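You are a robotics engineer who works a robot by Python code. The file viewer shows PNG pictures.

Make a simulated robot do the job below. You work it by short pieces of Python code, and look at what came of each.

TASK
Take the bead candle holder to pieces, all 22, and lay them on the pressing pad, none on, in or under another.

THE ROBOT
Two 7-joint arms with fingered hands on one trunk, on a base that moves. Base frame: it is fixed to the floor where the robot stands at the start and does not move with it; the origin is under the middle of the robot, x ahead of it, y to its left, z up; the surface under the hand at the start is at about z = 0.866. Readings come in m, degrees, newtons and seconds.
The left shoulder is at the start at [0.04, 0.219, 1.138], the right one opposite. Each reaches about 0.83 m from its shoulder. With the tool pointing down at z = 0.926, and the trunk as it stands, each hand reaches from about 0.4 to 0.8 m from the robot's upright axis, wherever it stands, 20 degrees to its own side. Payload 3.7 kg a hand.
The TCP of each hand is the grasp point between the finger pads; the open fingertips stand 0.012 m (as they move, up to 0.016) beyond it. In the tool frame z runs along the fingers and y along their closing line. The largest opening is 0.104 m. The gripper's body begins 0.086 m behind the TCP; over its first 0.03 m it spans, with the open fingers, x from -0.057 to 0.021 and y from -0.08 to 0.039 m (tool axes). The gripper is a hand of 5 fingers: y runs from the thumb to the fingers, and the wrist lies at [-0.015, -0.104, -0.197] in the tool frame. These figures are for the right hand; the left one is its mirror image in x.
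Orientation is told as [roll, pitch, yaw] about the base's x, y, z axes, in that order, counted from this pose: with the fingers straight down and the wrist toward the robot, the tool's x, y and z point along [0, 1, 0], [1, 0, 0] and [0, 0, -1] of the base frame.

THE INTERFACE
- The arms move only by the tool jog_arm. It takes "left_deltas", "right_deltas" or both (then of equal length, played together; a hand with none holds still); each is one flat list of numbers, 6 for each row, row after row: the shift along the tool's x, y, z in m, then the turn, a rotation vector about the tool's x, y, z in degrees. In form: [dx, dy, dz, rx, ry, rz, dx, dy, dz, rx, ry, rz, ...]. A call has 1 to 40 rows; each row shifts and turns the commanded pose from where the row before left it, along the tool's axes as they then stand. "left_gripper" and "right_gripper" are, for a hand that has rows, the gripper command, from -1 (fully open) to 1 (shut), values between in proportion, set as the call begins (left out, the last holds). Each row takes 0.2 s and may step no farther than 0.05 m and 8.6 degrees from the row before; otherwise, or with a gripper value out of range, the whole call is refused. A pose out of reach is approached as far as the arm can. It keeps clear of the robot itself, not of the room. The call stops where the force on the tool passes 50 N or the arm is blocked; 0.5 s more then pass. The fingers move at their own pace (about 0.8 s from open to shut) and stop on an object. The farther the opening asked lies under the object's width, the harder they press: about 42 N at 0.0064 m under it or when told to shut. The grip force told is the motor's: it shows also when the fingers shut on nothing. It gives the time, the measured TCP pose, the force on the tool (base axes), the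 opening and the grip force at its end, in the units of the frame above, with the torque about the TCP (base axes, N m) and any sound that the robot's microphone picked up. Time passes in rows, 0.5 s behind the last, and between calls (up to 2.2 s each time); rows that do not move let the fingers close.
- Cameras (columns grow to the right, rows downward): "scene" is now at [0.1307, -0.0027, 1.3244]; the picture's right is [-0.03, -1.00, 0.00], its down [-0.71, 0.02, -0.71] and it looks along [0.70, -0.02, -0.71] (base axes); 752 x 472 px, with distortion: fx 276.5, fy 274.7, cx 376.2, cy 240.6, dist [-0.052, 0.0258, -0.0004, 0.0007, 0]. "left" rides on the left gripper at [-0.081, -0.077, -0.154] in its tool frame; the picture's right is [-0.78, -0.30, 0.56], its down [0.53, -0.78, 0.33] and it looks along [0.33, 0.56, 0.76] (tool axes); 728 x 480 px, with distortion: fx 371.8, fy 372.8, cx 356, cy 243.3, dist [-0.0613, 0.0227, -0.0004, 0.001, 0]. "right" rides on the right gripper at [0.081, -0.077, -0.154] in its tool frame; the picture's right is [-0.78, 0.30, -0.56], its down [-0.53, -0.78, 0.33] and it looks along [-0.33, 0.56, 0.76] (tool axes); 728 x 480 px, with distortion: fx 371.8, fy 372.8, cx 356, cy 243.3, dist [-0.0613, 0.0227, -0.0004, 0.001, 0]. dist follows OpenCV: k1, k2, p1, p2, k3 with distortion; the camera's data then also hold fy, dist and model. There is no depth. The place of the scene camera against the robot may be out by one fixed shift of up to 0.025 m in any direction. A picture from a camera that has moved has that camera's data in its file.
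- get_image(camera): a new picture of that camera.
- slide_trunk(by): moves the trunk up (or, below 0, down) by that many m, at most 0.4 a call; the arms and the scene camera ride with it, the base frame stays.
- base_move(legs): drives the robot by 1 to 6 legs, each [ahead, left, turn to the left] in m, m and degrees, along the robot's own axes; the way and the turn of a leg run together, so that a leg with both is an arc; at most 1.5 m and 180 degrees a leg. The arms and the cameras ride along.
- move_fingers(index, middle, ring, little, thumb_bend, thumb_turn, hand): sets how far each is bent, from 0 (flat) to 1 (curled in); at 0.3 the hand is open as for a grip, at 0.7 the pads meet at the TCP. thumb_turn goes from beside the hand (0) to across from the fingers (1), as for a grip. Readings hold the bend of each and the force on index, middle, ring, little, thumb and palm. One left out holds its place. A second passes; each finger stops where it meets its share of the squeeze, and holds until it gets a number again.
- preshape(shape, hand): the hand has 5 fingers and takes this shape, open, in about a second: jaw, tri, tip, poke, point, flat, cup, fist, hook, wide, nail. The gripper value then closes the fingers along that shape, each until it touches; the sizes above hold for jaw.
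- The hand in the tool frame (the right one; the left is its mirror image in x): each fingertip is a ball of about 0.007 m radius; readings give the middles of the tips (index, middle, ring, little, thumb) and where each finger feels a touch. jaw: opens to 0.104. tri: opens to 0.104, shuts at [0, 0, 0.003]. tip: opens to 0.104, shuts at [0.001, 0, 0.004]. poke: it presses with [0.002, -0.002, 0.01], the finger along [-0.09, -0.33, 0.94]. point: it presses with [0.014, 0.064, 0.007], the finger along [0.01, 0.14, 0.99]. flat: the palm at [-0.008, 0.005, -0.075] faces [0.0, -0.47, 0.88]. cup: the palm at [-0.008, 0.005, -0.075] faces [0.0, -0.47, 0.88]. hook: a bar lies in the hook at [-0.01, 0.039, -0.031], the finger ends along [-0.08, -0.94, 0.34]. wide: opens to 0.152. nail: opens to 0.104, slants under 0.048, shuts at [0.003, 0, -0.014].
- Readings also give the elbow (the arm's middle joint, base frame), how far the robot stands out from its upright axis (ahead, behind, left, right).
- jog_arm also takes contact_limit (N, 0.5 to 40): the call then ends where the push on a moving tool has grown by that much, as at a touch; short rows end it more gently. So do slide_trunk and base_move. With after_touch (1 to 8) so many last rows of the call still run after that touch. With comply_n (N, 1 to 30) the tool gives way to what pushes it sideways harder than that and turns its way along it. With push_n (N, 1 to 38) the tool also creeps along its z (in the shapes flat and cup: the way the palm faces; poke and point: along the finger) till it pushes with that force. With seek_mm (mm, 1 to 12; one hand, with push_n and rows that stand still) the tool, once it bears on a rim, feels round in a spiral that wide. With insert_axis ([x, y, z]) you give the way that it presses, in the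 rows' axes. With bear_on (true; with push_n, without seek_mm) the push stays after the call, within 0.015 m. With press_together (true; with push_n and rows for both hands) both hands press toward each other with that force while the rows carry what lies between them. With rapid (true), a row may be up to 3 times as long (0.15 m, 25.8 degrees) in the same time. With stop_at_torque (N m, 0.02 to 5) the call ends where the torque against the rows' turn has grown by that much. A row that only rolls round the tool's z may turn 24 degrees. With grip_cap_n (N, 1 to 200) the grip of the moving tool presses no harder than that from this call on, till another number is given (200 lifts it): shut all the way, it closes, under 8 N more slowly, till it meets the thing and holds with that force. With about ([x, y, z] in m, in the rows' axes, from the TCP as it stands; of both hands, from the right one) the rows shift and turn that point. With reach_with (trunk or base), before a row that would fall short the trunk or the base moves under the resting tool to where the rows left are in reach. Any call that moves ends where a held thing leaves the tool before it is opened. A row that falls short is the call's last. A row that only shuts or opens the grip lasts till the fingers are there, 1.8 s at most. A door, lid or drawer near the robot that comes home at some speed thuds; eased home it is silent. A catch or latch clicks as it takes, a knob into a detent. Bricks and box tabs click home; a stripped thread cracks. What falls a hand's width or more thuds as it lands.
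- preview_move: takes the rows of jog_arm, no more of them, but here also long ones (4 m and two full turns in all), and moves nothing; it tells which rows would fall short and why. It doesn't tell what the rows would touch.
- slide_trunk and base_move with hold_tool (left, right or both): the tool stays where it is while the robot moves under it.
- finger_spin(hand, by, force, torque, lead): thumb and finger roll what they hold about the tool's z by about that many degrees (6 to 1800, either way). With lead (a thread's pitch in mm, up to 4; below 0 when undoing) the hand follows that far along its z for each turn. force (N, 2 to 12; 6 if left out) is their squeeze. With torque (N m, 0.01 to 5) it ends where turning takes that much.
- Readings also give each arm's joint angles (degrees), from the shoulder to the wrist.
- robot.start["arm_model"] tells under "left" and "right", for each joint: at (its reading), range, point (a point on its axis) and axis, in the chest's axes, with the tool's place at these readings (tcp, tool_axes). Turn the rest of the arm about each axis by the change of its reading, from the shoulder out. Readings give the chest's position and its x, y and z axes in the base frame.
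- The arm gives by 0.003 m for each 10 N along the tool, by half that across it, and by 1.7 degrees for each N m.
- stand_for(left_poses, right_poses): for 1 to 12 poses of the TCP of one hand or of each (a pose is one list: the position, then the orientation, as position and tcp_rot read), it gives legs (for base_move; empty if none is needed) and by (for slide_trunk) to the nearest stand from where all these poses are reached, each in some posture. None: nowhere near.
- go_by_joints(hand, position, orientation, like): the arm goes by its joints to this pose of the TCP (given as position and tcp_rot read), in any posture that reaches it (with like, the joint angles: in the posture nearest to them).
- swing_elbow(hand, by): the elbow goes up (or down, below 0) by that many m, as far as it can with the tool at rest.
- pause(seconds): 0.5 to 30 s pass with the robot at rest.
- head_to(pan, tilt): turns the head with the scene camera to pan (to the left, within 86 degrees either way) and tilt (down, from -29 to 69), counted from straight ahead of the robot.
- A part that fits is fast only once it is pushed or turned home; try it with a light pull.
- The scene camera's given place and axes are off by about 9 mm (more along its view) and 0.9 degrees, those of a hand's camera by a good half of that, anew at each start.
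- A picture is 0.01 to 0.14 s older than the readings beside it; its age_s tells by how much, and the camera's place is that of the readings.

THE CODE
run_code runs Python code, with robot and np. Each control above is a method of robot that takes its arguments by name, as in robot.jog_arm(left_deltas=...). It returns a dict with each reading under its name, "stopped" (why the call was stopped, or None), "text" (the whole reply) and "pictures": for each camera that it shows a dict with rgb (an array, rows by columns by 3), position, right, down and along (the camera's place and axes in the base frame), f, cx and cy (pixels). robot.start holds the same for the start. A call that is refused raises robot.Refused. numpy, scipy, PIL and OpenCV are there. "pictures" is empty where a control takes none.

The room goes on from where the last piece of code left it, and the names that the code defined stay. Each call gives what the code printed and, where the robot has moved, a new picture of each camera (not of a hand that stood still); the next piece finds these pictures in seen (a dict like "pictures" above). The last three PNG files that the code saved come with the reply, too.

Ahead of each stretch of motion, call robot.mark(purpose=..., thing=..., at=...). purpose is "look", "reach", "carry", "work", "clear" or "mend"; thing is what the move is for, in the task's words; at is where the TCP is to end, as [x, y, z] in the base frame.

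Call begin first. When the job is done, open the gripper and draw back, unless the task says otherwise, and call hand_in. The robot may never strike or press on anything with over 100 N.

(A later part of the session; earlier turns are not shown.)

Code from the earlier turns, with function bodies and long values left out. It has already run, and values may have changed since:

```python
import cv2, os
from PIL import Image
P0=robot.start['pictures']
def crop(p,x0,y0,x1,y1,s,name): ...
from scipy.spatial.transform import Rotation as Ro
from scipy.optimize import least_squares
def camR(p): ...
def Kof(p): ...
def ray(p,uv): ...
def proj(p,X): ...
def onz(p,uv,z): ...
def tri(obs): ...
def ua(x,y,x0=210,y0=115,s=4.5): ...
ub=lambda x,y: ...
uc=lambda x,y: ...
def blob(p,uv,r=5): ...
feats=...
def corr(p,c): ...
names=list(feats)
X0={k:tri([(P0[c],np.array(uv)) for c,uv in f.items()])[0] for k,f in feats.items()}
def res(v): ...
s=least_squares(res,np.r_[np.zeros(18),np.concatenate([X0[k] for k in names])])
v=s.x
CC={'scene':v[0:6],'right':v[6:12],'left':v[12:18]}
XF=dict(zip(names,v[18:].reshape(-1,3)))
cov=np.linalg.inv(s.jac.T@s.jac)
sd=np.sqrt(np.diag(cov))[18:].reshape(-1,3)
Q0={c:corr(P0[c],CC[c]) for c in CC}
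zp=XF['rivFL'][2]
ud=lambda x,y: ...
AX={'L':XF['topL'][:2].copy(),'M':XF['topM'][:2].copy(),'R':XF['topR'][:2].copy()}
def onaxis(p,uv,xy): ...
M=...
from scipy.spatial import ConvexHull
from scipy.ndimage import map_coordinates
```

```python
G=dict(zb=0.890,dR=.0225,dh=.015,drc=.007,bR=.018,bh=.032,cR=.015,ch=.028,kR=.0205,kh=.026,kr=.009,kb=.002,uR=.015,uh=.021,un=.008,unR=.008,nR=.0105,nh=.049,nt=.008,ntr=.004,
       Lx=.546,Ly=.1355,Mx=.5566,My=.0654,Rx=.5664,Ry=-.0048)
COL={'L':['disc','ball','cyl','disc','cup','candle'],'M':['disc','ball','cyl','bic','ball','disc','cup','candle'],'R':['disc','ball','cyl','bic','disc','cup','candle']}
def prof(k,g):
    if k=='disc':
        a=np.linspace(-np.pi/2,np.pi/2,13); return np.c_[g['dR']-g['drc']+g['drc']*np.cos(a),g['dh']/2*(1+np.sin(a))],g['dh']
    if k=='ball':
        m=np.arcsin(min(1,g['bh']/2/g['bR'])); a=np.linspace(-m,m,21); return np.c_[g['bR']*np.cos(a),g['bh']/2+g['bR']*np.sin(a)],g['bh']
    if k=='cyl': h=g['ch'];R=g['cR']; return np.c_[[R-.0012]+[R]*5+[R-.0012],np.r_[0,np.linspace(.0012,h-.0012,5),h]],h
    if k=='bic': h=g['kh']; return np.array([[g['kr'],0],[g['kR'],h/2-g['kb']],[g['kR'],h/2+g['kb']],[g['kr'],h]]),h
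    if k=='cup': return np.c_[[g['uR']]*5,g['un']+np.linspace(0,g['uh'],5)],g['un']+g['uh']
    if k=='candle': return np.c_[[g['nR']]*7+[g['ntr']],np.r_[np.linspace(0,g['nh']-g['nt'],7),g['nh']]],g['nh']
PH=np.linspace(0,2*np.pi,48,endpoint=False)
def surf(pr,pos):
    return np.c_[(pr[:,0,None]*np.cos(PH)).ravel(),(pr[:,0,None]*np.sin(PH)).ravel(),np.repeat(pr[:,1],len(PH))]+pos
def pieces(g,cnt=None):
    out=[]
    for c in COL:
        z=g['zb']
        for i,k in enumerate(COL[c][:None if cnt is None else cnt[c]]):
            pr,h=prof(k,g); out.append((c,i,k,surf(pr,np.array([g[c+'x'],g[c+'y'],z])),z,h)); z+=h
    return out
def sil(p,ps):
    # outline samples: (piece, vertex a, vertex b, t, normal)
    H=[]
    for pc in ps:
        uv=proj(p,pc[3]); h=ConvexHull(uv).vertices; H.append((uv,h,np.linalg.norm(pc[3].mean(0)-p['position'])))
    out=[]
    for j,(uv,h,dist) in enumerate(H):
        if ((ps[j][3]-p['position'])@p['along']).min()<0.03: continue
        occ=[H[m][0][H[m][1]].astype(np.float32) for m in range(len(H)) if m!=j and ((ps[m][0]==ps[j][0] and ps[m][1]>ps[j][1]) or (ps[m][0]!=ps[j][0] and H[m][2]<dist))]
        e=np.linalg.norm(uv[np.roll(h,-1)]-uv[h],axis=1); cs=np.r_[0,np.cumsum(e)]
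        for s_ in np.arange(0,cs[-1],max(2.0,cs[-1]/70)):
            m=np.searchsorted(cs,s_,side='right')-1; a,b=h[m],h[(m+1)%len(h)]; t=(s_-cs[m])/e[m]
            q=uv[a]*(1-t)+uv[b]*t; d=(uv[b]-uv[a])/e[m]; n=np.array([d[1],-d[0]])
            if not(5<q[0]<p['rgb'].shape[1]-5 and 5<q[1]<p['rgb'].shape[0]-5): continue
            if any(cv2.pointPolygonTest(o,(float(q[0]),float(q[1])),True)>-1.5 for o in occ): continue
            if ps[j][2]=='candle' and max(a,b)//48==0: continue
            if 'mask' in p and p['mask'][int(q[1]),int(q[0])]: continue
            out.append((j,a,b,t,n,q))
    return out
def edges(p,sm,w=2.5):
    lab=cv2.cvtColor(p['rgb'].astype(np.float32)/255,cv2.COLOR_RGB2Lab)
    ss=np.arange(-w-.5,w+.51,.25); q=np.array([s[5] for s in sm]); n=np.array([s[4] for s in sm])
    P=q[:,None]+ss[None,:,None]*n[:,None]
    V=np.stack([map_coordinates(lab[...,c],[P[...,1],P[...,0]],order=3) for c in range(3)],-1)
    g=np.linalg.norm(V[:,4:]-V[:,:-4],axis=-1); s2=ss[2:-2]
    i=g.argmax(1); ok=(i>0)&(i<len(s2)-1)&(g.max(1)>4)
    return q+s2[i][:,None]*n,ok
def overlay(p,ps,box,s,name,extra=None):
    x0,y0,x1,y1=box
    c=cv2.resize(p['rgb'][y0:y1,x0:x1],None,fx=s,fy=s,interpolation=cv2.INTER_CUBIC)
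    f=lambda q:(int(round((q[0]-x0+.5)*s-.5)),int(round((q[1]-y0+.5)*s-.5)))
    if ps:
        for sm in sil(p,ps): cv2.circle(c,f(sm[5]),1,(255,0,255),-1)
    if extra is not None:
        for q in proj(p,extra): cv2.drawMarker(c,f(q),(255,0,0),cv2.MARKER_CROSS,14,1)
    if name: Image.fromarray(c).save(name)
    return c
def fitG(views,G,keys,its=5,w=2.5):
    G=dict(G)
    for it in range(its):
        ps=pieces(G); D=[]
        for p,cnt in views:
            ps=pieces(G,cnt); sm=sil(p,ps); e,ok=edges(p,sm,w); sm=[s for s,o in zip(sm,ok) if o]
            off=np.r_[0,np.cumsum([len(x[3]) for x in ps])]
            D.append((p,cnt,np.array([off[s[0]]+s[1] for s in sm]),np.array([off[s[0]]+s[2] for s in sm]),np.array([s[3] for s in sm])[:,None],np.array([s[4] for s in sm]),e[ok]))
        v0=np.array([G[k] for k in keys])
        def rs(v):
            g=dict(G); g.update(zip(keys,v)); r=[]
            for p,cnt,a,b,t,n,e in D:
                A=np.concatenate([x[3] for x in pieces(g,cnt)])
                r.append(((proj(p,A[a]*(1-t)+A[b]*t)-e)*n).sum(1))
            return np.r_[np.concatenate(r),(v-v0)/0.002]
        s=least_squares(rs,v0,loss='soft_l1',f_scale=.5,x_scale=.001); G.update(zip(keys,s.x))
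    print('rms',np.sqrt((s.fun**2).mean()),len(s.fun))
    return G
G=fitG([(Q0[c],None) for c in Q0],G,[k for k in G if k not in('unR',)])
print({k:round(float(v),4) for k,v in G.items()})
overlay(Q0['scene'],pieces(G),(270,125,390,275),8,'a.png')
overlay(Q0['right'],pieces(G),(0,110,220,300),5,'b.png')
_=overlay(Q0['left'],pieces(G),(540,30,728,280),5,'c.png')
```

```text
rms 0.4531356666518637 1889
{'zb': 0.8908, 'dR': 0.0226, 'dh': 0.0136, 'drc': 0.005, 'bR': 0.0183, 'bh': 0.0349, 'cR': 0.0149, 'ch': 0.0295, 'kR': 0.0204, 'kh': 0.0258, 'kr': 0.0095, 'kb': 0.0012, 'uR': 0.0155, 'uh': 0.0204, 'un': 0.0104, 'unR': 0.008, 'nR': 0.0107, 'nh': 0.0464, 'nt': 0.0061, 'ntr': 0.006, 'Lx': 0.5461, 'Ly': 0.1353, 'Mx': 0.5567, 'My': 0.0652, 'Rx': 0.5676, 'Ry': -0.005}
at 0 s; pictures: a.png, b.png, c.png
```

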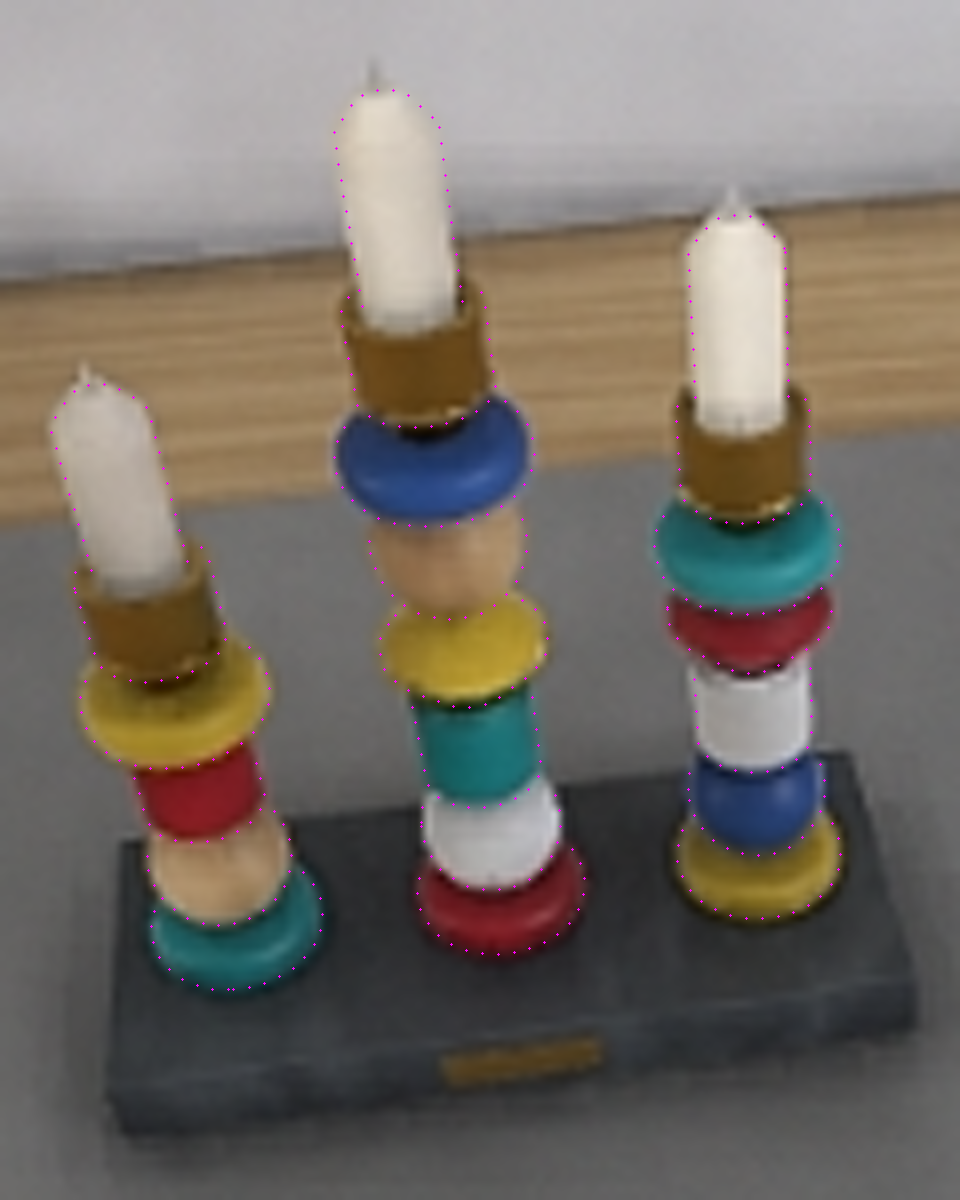

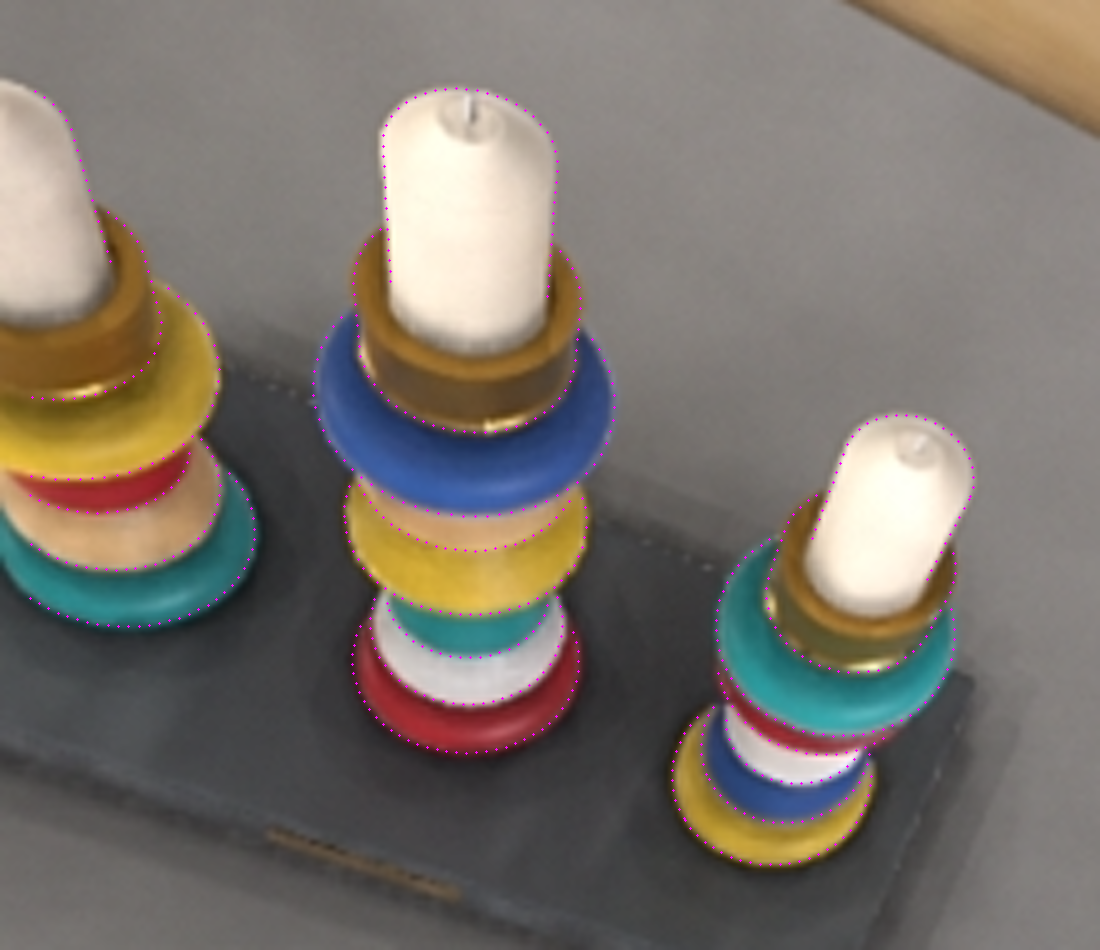

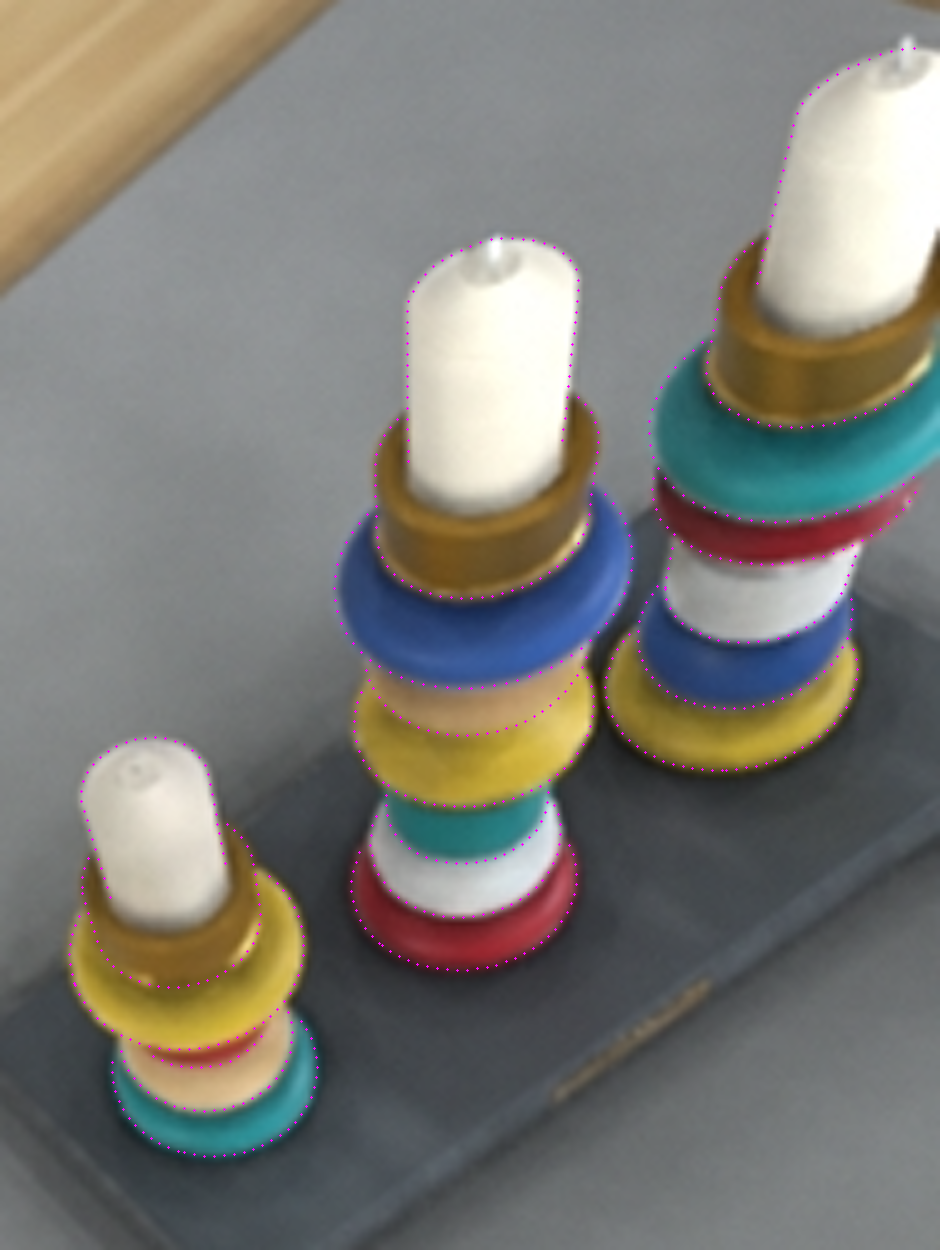

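```python
R0=np.array([[0,1,0],[1,0,0],[0,0,-1.]]).T
def Rrpy(rpy): return Ro.from_euler('xyz',rpy,degrees=True).as_matrix()@R0
def rpyR(R): return Ro.from_matrix(R@R0.T).as_euler('xyz',degrees=True)
def ori(h,yaw,tilt,lean=0): # tilt: body leans to the little-finger side
    return Rrpy([tilt if h=='right' else -tilt,lean,yaw])
AM=robot.start['arm_model']; chest=np.array(robot.start['chest position'])
def fk(h,q):
    m=AM[h]; R=np.eye(3); t=np.zeros(3); pts=[]
    for i in range(7):
        a=np.array(m['axis'][i]);a=a/np.linalg.norm(a); p=np.array(m['point'][i]); pts.append(R@p+t)
        Ri=Ro.from_rotvec(a*np.radians(q[i]-m['at'][i])).as_matrix()
        t=R@(p-Ri@p)+t; R=R@Ri
    return R@np.array(m['tcp'])+t,R@np.array(m['tool_axes']).T,np.array(pts)
def ik(h,p,R,q0=None,dz=0):
    q0=np.array(AM[h]['at']) if q0 is None else q0; rg=np.array(AM[h]['range'])
    def r(q):
        t,Rq,_=fk(h,q); return np.r_[(t+chest+[0,0,dz]-p)*1000,Ro.from_matrix(Rq@R.T).as_rotvec()*300,(q-q0)*.01]
    s=least_squares(r,np.clip(q0,rg[:,0]+1,rg[:,1]-1),bounds=(rg[:,0],rg[:,1]))
    return s.x,np.linalg.norm(s.fun[:6])
YAW=8.6
U=np.array([np.cos(np.radians(YAW)),np.sin(np.radians(YAW)),0]);V=np.array([-U[1],U[0],0])
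O=np.array([G['Mx'],G['My'],0])
def W(u,v,z): return O+u*U+v*V+[0,0,z]
for pc in pieces(G): print(pc[0],pc[2],round(pc[4],4),round(pc[4]+pc[5]/2,4),round(pc[4]+pc[5],4))
def t_(h,u,v,z,yaw,tilt,dz=0):
    q,e=ik(h,W(u,v,z),ori(h,yaw,tilt),dz=dz); print(h,(u,v,z,yaw,tilt,dz),np.round(q),round(e,1),'elbow',fk(h,q)[2][3]+chest+[0,0,dz])
for z in(1.15,.9):
    t_('right',0,0,z,9,0);t_('right',0,0,z,9,25);t_('right',0,-.071,z,9,25);t_('left',0,.071,z,9,25)
for z in(1.08,.9):
  for dz in(0,.09):
    t_('right',0,0,z,-81,27,dz);t_('left',0,0,z,99,27,dz)
for u,v in[(.21,-.21),(.21,-.1),(.21,0),(.14,-.21),(-.1,-.21)]:
    t_('right',u,v,.885,9,25);t_('right',u,v,.885,9,0)
for u,v in[(.21,.17),(.21,.05),(-.1,.17)]:
    t_('left',u,v,.885,9,25);t_('left',u,v,.885,9,0)
```

```text
L disc 0.8908 0.8976 0.9044
L ball 0.9044 0.9218 0.9393
L cyl 0.9393 0.954 0.9688
L disc 0.9688 0.9756 0.9824
L cup 0.9824 0.9978 1.0132
L candle 1.0132 1.0364 1.0596
M disc 0.8908 0.8976 0.9044
M ball 0.9044 0.9218 0.9393
M cyl 0.9393 0.954 0.9688
M bic 0.9688 0.9817 0.9946
M ball 0.9946 1.012 1.0295
M disc 1.0295 1.0363 1.0431
M cup 1.0431 1.0585 1.0739
M candle 1.0739 1.0971 1.1203
R disc 0.8908 0.8976 0.9044
R ball 0.9044 0.9218 0.9393
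R cyl 0.9393 0.954 0.9688
R bic 0.9688 0.9817 0.9946
R disc 0.9946 1.0014 1.0082
R cup 1.0082 1.0236 1.039
R candle 1.039 1.0622 1.0854
right (0, 0, 1.15, 9, 0, 0) [108.   3. -75.  67.  70. -90.  54.] 0.0 elbow [ 0.3412 -0.214   1.2401]
right (0, 0, 1.15, 9, 25, 0) [ 98.  14. -66.  79.  73. -78.  64.] 0.0 elbow [ 0.3482 -0.2788  1.1888]
right (0, -0.071, 1.15, 9, 25, 0) [ 96.  23. -64.  82.  77. -78.  57.] 0.0 elbow [ 0.3356 -0.329   1.1788]
left (0, 0.071, 1.15, 9, 25, 0) [ 88.  39. -51.  98.  68. -91.  69.] 0.0 elbow [0.2969 0.4064 1.1426]
right (0, 0, 0.9, 9, 0, 0) [ 83.   8. -88.  81.  49. -75.  69.] 0.0 elbow [ 0.3548 -0.2416  1.1002]
right (0, 0, 0.9, 9, 25, 0) [ 72.  19. -77.  88.  50. -58.  71.] 0.0 elbow [ 0.3319 -0.3053  1.0464]
right (0, -0.071, 0.9, 9, 25, 0) [ 71.  29. -75.  91.  56. -55.  63.] 0.0 elbow [ 0.312  -0.3572  1.0487]
left (0, 0.071, 0.9, 9, 25, 0) [ 56.  45. -58. 108.  45. -66.  73.] 0.0 elbow [0.2403 0.4334 1.0159]
right (0, 0, 1.08, -81, 27, 0) [ 106.  -15.  -91.   57.   65. -115.  151.] 0.0 elbow [ 0.3299 -0.119   1.2219]
left (0, 0, 1.08, 99, 27, 0) [ 114.    1. -105.   70.   83. -115.  167.] 0.0 elbow [0.3324 0.2041 1.2628]
right (0, 0, 1.08, -81, 27, 0.09) [  92.  -14.  -89.   61.   52. -115.  156.] 0.0 elbow [ 0.3435 -0.1253  1.24  ]
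left (0, 0, 1.08, 99, 27, 0.09) [ 100.    2. -101.   73.   72. -115.  172.] 3.1 elbow [0.3534 0.2116 1.2821]
right (0, 0, 0.9, -81, 27, 0) [  79.  -14.  -89.   60.   41. -111.  157.] 0.0 elbow [ 0.3381 -0.1231  1.0836]
left (0, 0, 0.9, 99, 27, 0) [  85.    2.  -96.   71.   55. -115.  172.] 5.5 elbow [0.3564 0.2116 1.1073]
right (0, 0, 0.9, -81, 27, 0.09) [  70.  -16.  -94.   51.   36. -102.  159.] 0.0 elbow [ 0.3211 -0.1103  1.1274]
left (0, 0, 0.9, 99, 27, 0.09) [  41.  -13.  -39.   65.  -30. -115.  134.] 0.0 elbow [0.2549 0.1351 1.0099]
right (0.21, -0.21, 0.885, 9, 25, 0) [ 80.   3. -52.   8.  81. -46.  -9.] 51.6 elbow [ 0.3551 -0.2182  1.096 ]
right (0.21, -0.21, 0.885, 9, 0, 0) [ 84.  -3. -82.   8.  79. -44.   3.] 42.9 elbow [ 0.3542 -0.1818  1.1069]
right (0.21, -0.1, 0.885, 9, 25, 0) [ 81.  -6. -73.   8.  94. -41.   3.] 45.6 elbow [ 0.3506 -0.1667  1.0955]
right (0.21, -0.1, 0.885, 9, 0, 0) [ 83. -13. -83.   8.  71. -44.  16.] 47.7 elbow [ 0.3437 -0.1308  1.1066]
right (0.21, 0, 0.885, 9, 25, 0) [ 81. -15. -76.   8.  88. -37.  15.] 53.6 elbow [ 0.3391 -0.1207  1.0949]
right (0.21, 0, 0.885, 9, 0, 0) [ 83. -21. -90.   8.  70. -44.  27.] 65.3 elbow [ 0.3279 -0.0884  1.1058]
right (0.14, -0.21, 0.885, 9, 25, 0) [ 76.  12. -60.  25.  85. -51.   1.] 0.0 elbow [ 0.3474 -0.268   1.0735]
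right (0.14, -0.21, 0.885, 9, 0, 0) [ 81.  11. -80.  36.  66. -53.  20.] 0.0 elbow [ 0.3524 -0.2591  1.0949]
right (-0.1, -0.21, 0.885, 9, 25, 0) [ 69.  60. -79. 112.  65. -45.  56.] 0.0 elbow [ 0.2033 -0.4852  1.0784]
right (-0.1, -0.21, 0.885, 9, 0, 0) [ 77.  50. -85. 117.  48. -70.  64.] 0.0 elbow [ 0.2539 -0.4494  1.0904]
left (0.21, 0.17, 0.885, 9, 25, 0) [ 73.  24. -53.  30.  74. -50.  12.] 0.0 elbow [0.3274 0.3328 1.064 ]
left (0.21, 0.17, 0.885, 9, 0, 0) [ 79.  19. -69.  32.  55. -56.  25.] 0.0 elbow [0.3427 0.3025 1.0881]
left (0.21, 0.05, 0.885, 9, 25, 0) [ 76.  11. -58.  25.  67. -46.  24.] 0.0 elbow [0.3479 0.263  1.0722]
left (0.21, 0.05, 0.885, 9, 0, 0) [ 83.  -3. -72.   8.  56. -51.  26.] 6.0 elbow [0.3543 0.181  1.109 ]
left (-0.1, 0.17, 0.885, 9, 25, 0) [ 56.  75. -71. 130.  45. -50.  83.] 0.0 elbow [0.1264 0.521  1.0894]
left (-0.1, 0.17, 0.885, 9, 0, 0) [ 62.  59. -71. 131.  40. -87.  77.] 0.0 elbow [0.2021 0.4816 1.062 ]
at 0 s; pictures: none, as the robot has not moved
```

```python
robot.mark(purpose='reach',thing='middle candle',at=[G['Mx'],G['My'],1.10])
r=robot.preshape(shape='tip',hand='right')
print(r['text'])
```

```text
clock: 0.9
left_position: [0.4524, 0.2832, 1.2496]
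left_tcp_rot: [-0.1, 0.0, 0.1]
left_force: [0.2, 0.0, 1.0]
left_torque: [-0.01, 0.03, 0.01]
left_width: 0.1036
left_gripper_force: 0.2
left_shape: jaw
left_bend: [0.3, 0.3, 0.3, 0.3, 0.3, 0.97]
left_finger forces: [0.1, 0.1, 0.0, 0.1, 0.0, 0.0]
left_fingertips: [[-0.0063, 0.0577, 0.0032], [0.0103, 0.0587, 0.0039], [0.0278, 0.0609, -0.0002], [0.0429, 0.0564, -0.019], [0.0, -0.0591, 0.0016]]
left_joint angles: [108.3, 49.2, -50.7, 94.8, 78.9, -115.3, 39.0]
left_elbow: [0.2459, 0.4477, 1.2203]
right_position: [0.4868, -0.1182, 1.2381]
right_tcp_rot: [0.0, 0.1, -0.2]
right_force: [0.2, 0.8, 0.8]
right_torque: [-0.01, -0.04, -0.01]
right_width: 0.1034
right_gripper_force: 0.0
right_shape: tip
right_bend: [0.31, 0.9, 0.92, 0.92, 0.3, 0.97]
right_finger forces: [0.1, 0.1, 0.0, 0.0, 0.0, 0.0]
right_fingertips: [[0.0004, 0.0578, 0.0033], [-0.0087, -0.0037, -0.0427], [-0.0251, -0.0076, -0.0495], [-0.0361, -0.0109, -0.0551], [0.0, -0.0586, 0.0018]]
right_joint angles: [115.7, 29.2, -67.0, 89.5, 79.5, -107.2, 56.9]
right_elbow: [0.2935, -0.3595, 1.2705]
trunk travel left (down, up): [-0.375, 0.096]
robot x, y, heading: [-0.0012, -0.0022, -0.2]
stands out: [0.554, 0.359, 0.528, 0.432]
chest position: [0.0024, 0.0008, 1.1378]
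chest axes: [[1.0, 0.0, -0.002], [0.0, 1.0, -0.0007], [0.002, 0.0007, 1.0]]
head pan, tilt: [-2.0, 45.0]
at 1 s; pictures: scene
```

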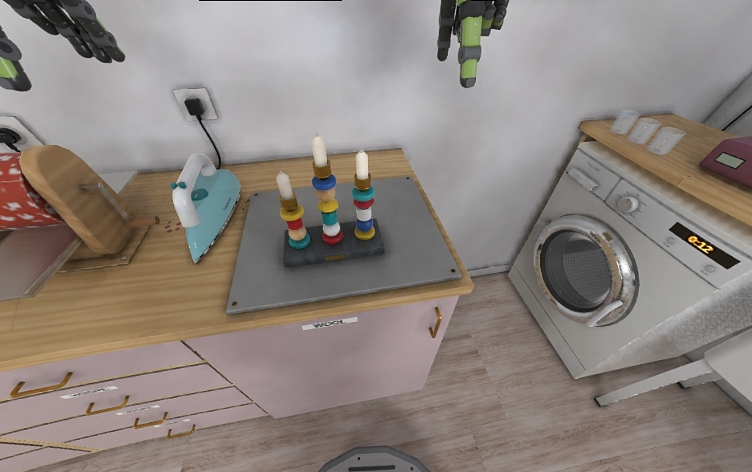

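```python
from scipy.spatial.transform import Slerp
CMD={h:[np.array(robot.start[h+'_position'],float),Rrpy(robot.start[h+'_tcp_rot'])] for h in('left','right')}
LAST={'r':r}; LOG=[]
def meas(r,h): return np.array(r[h+'_position'],float),Rrpy(r[h+'_tcp_rot'])
def gw(w): return float(np.clip(1-2*w/0.104,-1,1))
def rows_from(p,R,poses):
    out=[]
    for p2,R2 in poses:
        out+=list(R.T@(p2-p))+list(np.degrees(Ro.from_matrix(R.T@R2).as_rotvec())); p,R=p2,R2
    return [float(x) for x in out]
def path(keys,v=0.036,w=7.0,blend=0.03,acc=0.013,v_end=None,v0=None):
    """keys: list of (p,R) incl. start; corners rounded; returns poses per row"""
    P=np.array([k[0] for k in keys]); Rs=Ro.from_matrix([k[1] for k in keys])
    d=np.array([max(np.linalg.norm(P[i+1]-P[i]),np.degrees((Rs[i].inv()*Rs[i+1]).magnitude())/w*v,1e-6) for i in range(len(P)-1)])
    s=np.r_[0,np.cumsum(d)]; sl=Slerp(s,Rs)
    lin=lambda x:np.array([np.interp(x,s,P[:,j]) for j in range(3)])
    def at(x):
        for i in range(1,len(P)-1):
            b=blend[i-1] if isinstance(blend,(list,tuple)) else blend
            b=min(b,d[i-1]*.5 if i>1 else d[i-1]*.9,d[i]*.5 if i<len(P)-2 else d[i]*.9)
            if abs(x-s[i])<b:
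                t=(x-s[i]+b)/(2*b); return (1-t)**2*lin(s[i]-b)+2*t*(1-t)*P[i]+t*t*lin(s[i]+b)
        return lin(x)
    Lh=s[-1]; a0=acc*.5 if v0 is None else v0; a1=acc*.4 if v_end is None else v_end
    for n in range(1,200):
        st=np.minimum(v,np.minimum(a0+acc*np.arange(n),a1+acc*np.arange(n)[::-1]))
        if st.sum()>=Lh-1e-9: break
    xs=np.minimum(np.cumsum(st)/st.sum()*Lh,Lh)
    return [(at(x),sl(x).as_matrix()) for x in xs]
def brief(r,h):
    p,R=meas(r,h); ft=np.array(r[h+'_fingertips'])
    print('t',r['clock'],'stop',r['stopped'],'| p',p,'rot',r[h+'_tcp_rot'],'dcmd',np.round((p-CMD[h][0])*1000,1),np.round(np.degrees(Ro.from_matrix(R@CMD[h][1].T).as_rotvec()),2),'\n   F',r[h+'_force'],'T',r[h+'_torque'],'w',r[h+'_width'],'gf',r[h+'_gripper_force'],'ff',r[h+'_finger forces'],'\n   tips',ft[0],ft[4],'q',r[h+'_joint angles'])
    known=('clock','left_','right_','trunk travel','robot x','stands out','chest','head pan')
    for l in r['text'].split('\n'):
        if not l.startswith(known) or 'touch' in l: print('   >>',l)
def jog(h,poses,w=None,show=True,**kw):
    rows=rows_from(*CMD[h],poses); a={h+'_deltas':rows}
    if w is not None: a[h+'_gripper']=gw(w)
    r=robot.jog_arm(**a,**kw); LAST['r']=r; LOG.append(r)
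    if r['stopped'] or 'push_n' in kw or 'comply_n' in kw: CMD[h]=list(meas(r,h))
    else: CMD[h]=[poses[-1][0].copy(),poses[-1][1].copy()]
    if show: brief(r,h)
    return r
def prev(h,poses):
    r=robot.preview_move(**{h+'_deltas':rows_from(*CMD[h],poses)}); print(len(poses),'rows:',r['text']); return r
TILT=30
Rg=ori('right',9,TILT)
pre=np.array([G['Rx'],G['Ry'],1.118])-Rg@[0,0,.008]
ps=path([CMD['right'],(pre+[0,0,.05],Rg),(pre,Rg)],blend=.04)
prev('right',ps)
robot.mark(purpose='reach',thing='right candle',at=list(pre))
r=jog('right',ps,w=.045)
print(r['pictures'].keys())
```

```text
9 rows: every row is in reach
right fingertips at the last pose, as now bent (base frame): [[0.624, 0.003, 1.125], [0.568, -0.038, 1.159], [0.567, -0.056, 1.158], [0.567, -0.069, 1.157], [0.509, -0.017, 1.125]]
t 4.0 stop None | p [ 0.5667 -0.0096  1.1278] rot [30.1, 0.1, 8.9] dcmd [-1.6 -0.6  2.9] [ 0.08  0.11 -0.1 ] 
   F [-0.4, 0.3, 0.0] T [0.0, -0.02, 0.0] w 0.0449 gf 0.1 ff [0.0, 0.0, 0.0, 0.0, 0.0, 0.1] 
   tips [0.0001 0.03   0.0043] [ 0.0009 -0.0293  0.0031] q [92.7, 28.0, -64.6, 86.6, 78.3, -72.1, 59.6]
   >> right joints allow a turn about the tool's z of: [100.0, -100.0]
dict_keys([])
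at 4 s; pictures: scene, right
```

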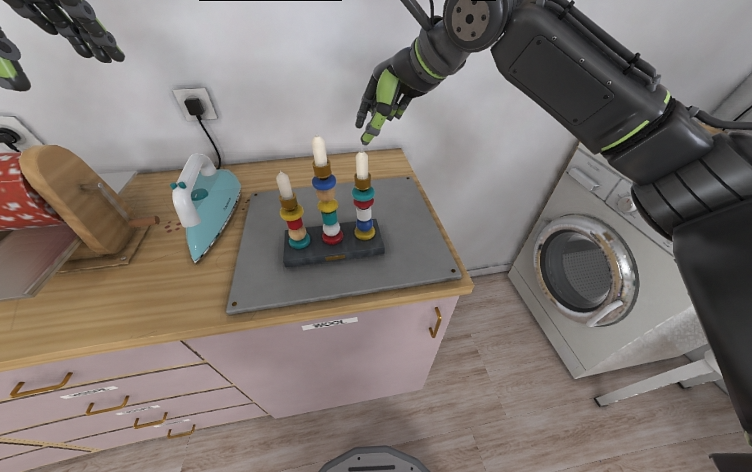

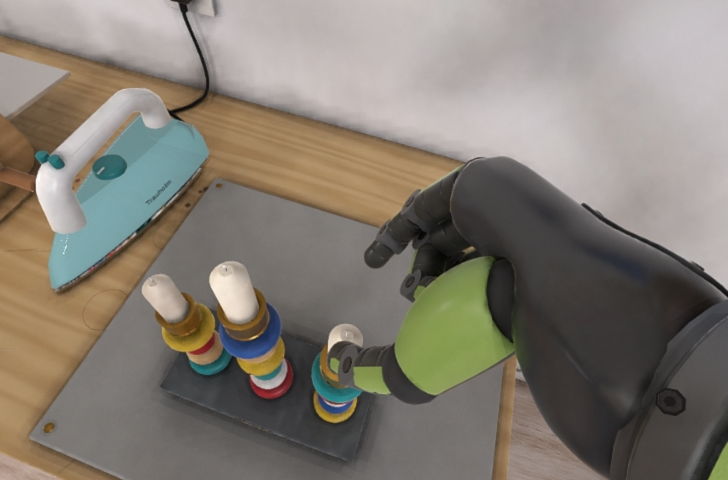

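```python
print(r['text'])
g=robot.get_image(camera='right'); print(g.keys()); print(g['text'])
print({k:v for k,v in seen['right'].items() if k!='rgb'})
P1=dict(seen)
p,R=meas(r,'right'); tips=p+np.array(r['right_fingertips'])@R.T
overlay(corr(P1['right'],CC['right']),pieces(G),(130,200,450,470),4,'a.png',tips)
_=overlay(corr(P1['scene'],CC['scene']),pieces(G),(290,0,510,200),5,'b.png',tips)
```

```text
clock: 4.0
left_position: [0.4524, 0.2833, 1.2496]
left_tcp_rot: [-0.2, 0.0, 0.1]
left_force: [0.0, 0.2, -0.3]
left_torque: [-0.03, -0.01, 0.03]
left_width: 0.1036
left_gripper_force: 0.1
left_shape: jaw
left_bend: [0.3, 0.3, 0.3, 0.3, 0.3, 0.97]
left_finger forces: [0.0, 0.0, 0.0, 0.0, 0.0, 0.1]
left_fingertips: [[-0.0063, 0.0577, 0.0032], [0.0103, 0.0587, 0.0039], [0.0278, 0.0609, -0.0002], [0.0429, 0.0564, -0.019], [0.0, -0.0591, 0.0016]]
left_joint angles: [108.3, 49.2, -50.7, 94.8, 79.0, -115.3, 39.0]
left_elbow: [0.2459, 0.4477, 1.2203]
right_position: [0.5667, -0.0096, 1.1278]
right_tcp_rot: [30.1, 0.1, 8.9]
right_force: [-0.4, 0.3, 0.0]
right_torque: [0.0, -0.02, 0.0]
right_width: 0.0449
right_gripper_force: 0.1
right_shape: tip
right_bend: [0.52, 0.93, 0.95, 0.96, 0.52, 1.0]
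right_finger forces: [0.0, 0.0, 0.0, 0.0, 0.0, 0.1]
right_fingertips: [[0.0001, 0.03, 0.0043], [-0.009, -0.0046, -0.0471], [-0.0254, -0.0074, -0.0551], [-0.0369, -0.0094, -0.0621], [0.0009, -0.0293, 0.0031]]
right_joint angles: [92.7, 28.0, -64.6, 86.6, 78.3, -72.1, 59.6]
right_elbow: [0.3294, -0.354, 1.1602]
right joints allow a turn about the tool's z of: [100.0, -100.0]
trunk travel left (down, up): [-0.375, 0.096]
robot x, y, heading: [-0.0012, -0.0022, -0.2]
stands out: [0.62, 0.359, 0.529, 0.428]
chest position: [0.0028, 0.0009, 1.1377]
chest axes: [[1.0, 0.0, -0.0024], [0.0, 1.0, -0.0008], [0.0024, 0.0008, 1.0]]
head pan, tilt: [-2.0, 45.0]
dict_keys(['stopped', 'text', 'taken', 'pictures'])
taken
{'position': array([ 0.4917, -0.0284,  1.3004]), 'right': array([ 0.442 , -0.8923,  0.092 ]), 'down': array([-0.7215, -0.4146, -0.5547]), 'along': array([ 0.533 ,  0.1787, -0.827 ]), 'f': 371.8, 'cx': 356.0, 'cy': 243.3, 'fy': 372.8, 'dist': array([-0.0613,  0.0227, -0.0004,  0.001 ,  0.    ]), 'model': 'radial', 'age_s': 0.098}
at 4 s; pictures: a.png, b.png
```

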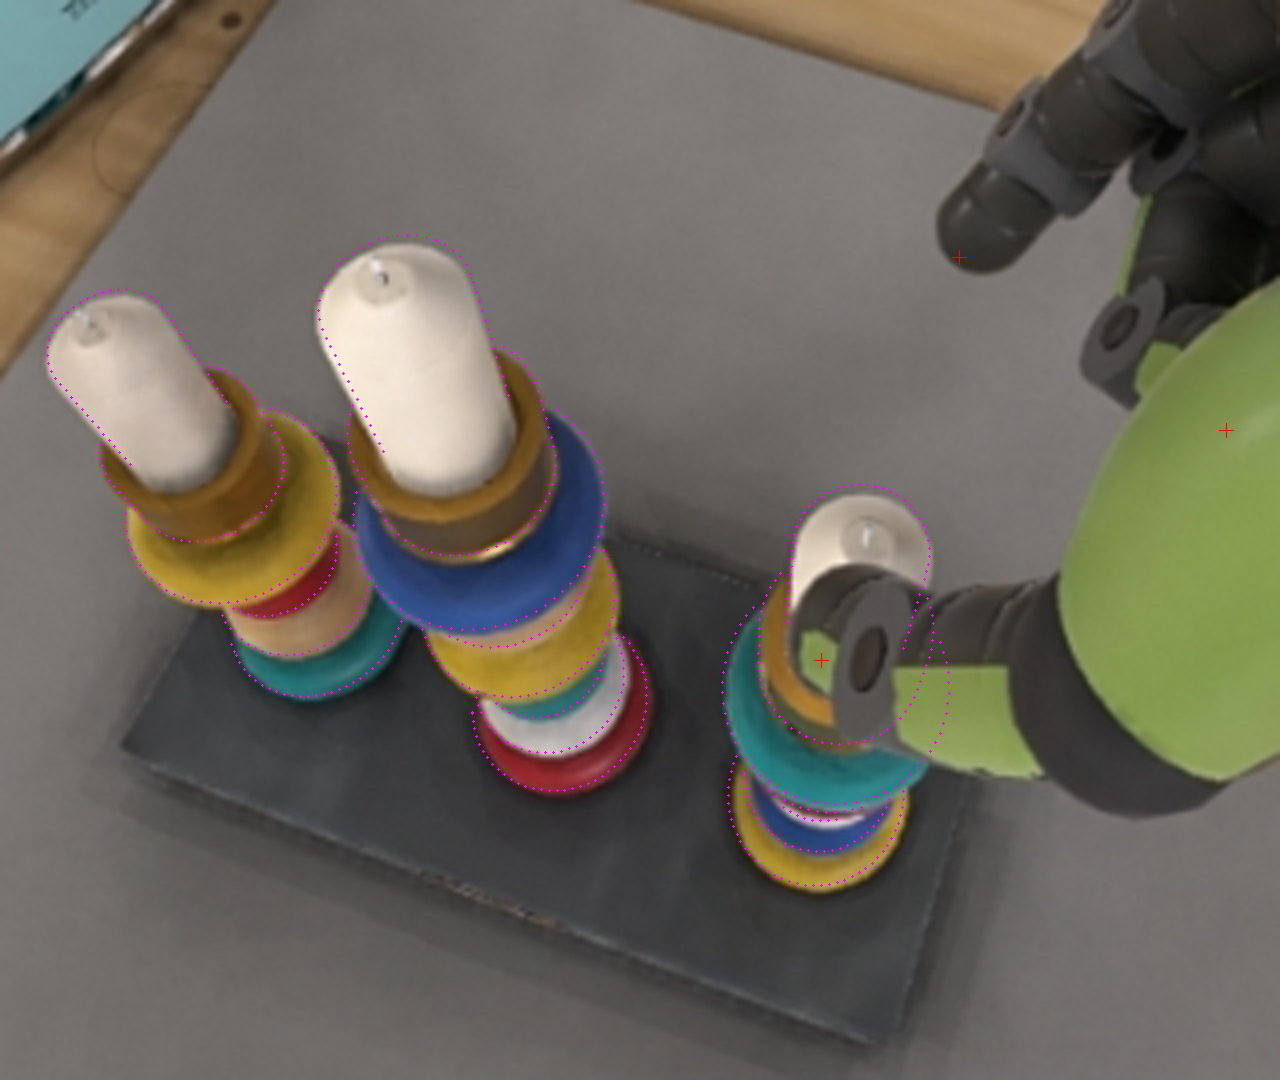

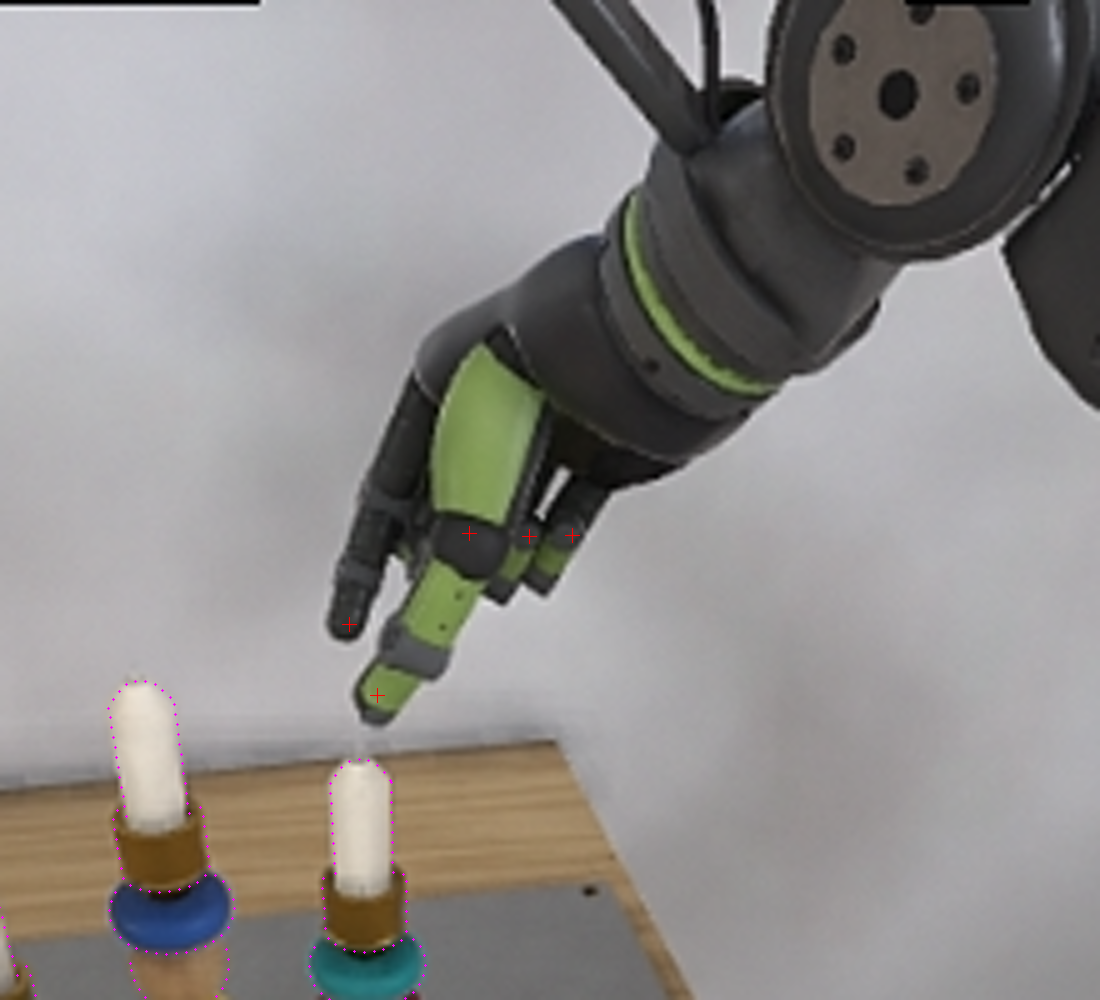

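```python
def tipsW(r,h):
    p,R=meas(r,h); return p+np.array(r[h+'_fingertips'])@R.T
def tile(ims,n):
    H=max(i.shape[0] for i in ims);Wd=max(i.shape[1] for i in ims)
    ims=[np.pad(i,((0,H-i.shape[0]),(0,Wd-i.shape[1]),(0,0))) for i in ims]
    while len(ims)%n: ims.append(np.zeros_like(ims[0]))
    return np.vstack([np.hstack(ims[i:i+n]) for i in range(0,len(ims),n)])
def tipview(p,X,hw=25,s=8):
    q=proj(p,X)[0]; x0,y0=int(q[0])-hw,int(q[1])-hw
    c=overlay(p,None,(max(x0,0),max(y0,0),x0+2*hw,y0+2*hw),s,None,[X])
    d=X-p['position']; d/=np.linalg.norm(d); a=np.cross(d,[0,0,1]);a/=np.linalg.norm(a);b=np.cross(d,a)
    for u in proj(p,X+.007*(np.cos(PH)[:,None]*a+np.sin(PH)[:,None]*b)): cv2.circle(c,(int((u[0]-max(x0,0)+.5)*s),int((u[1]-max(y0,0)+.5)*s)),1,(255,0,255),-1)
    print(x0,y0,s,q); return c
r0=robot.start; r1=r
ims=[tipview(P0['right'],tipsW(r0,'right')[0]),tipview(P0['right'],tipsW(r0,'right')[4]),tipview(P1['right'],tipsW(r1,'right')[0]),
tipview(P0['left'],tipsW(r0,'left')[0]),tipview(P0['left'],tipsW(r0,'left')[4]),tipview(P1['right'],tipsW(r1,'right')[4])]
Image.fromarray(tile(ims,3)).save('a.png')
S1=corr(P1['scene'],CC['scene'])
ims=[tipview(Q0['scene'],tipsW(r0,'right')[0],12,16),tipview(Q0['scene'],tipsW(r0,'right')[4],12,16),tipview(S1,tipsW(r1,'right')[0],12,16),
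tipview(S1,tipsW(r1,'right')[4],12,16),tipview(Q0['scene'],tipsW(r0,'left')[0],12,16),tipview(Q0['scene'],tipsW(r0,'left')[4],12,16)]
Image.fromarray(tile(ims,3)).save('b.png')
```

```text
350 200 8 [375.3643 225.4879]
289 411 8 [314.7042 436.5909]
343 239 8 [368.5865 264.8609]
312 197 8 [337.6402 222.6157]
373 410 8 [398.8891 435.1535]
308 341 8 [333.108  366.2758]
427 45 16 [439.3412  57.0473]
456 69 16 [468.2384  81.3704]
347 112 16 [359.4635 124.4026]
353 126 16 [365.087  138.5726]
101 41 16 [113.7696  53.789 ]
-5 66 16 [ 7.7037 78.1054]
at 4 s; pictures: a.png, b.png
```

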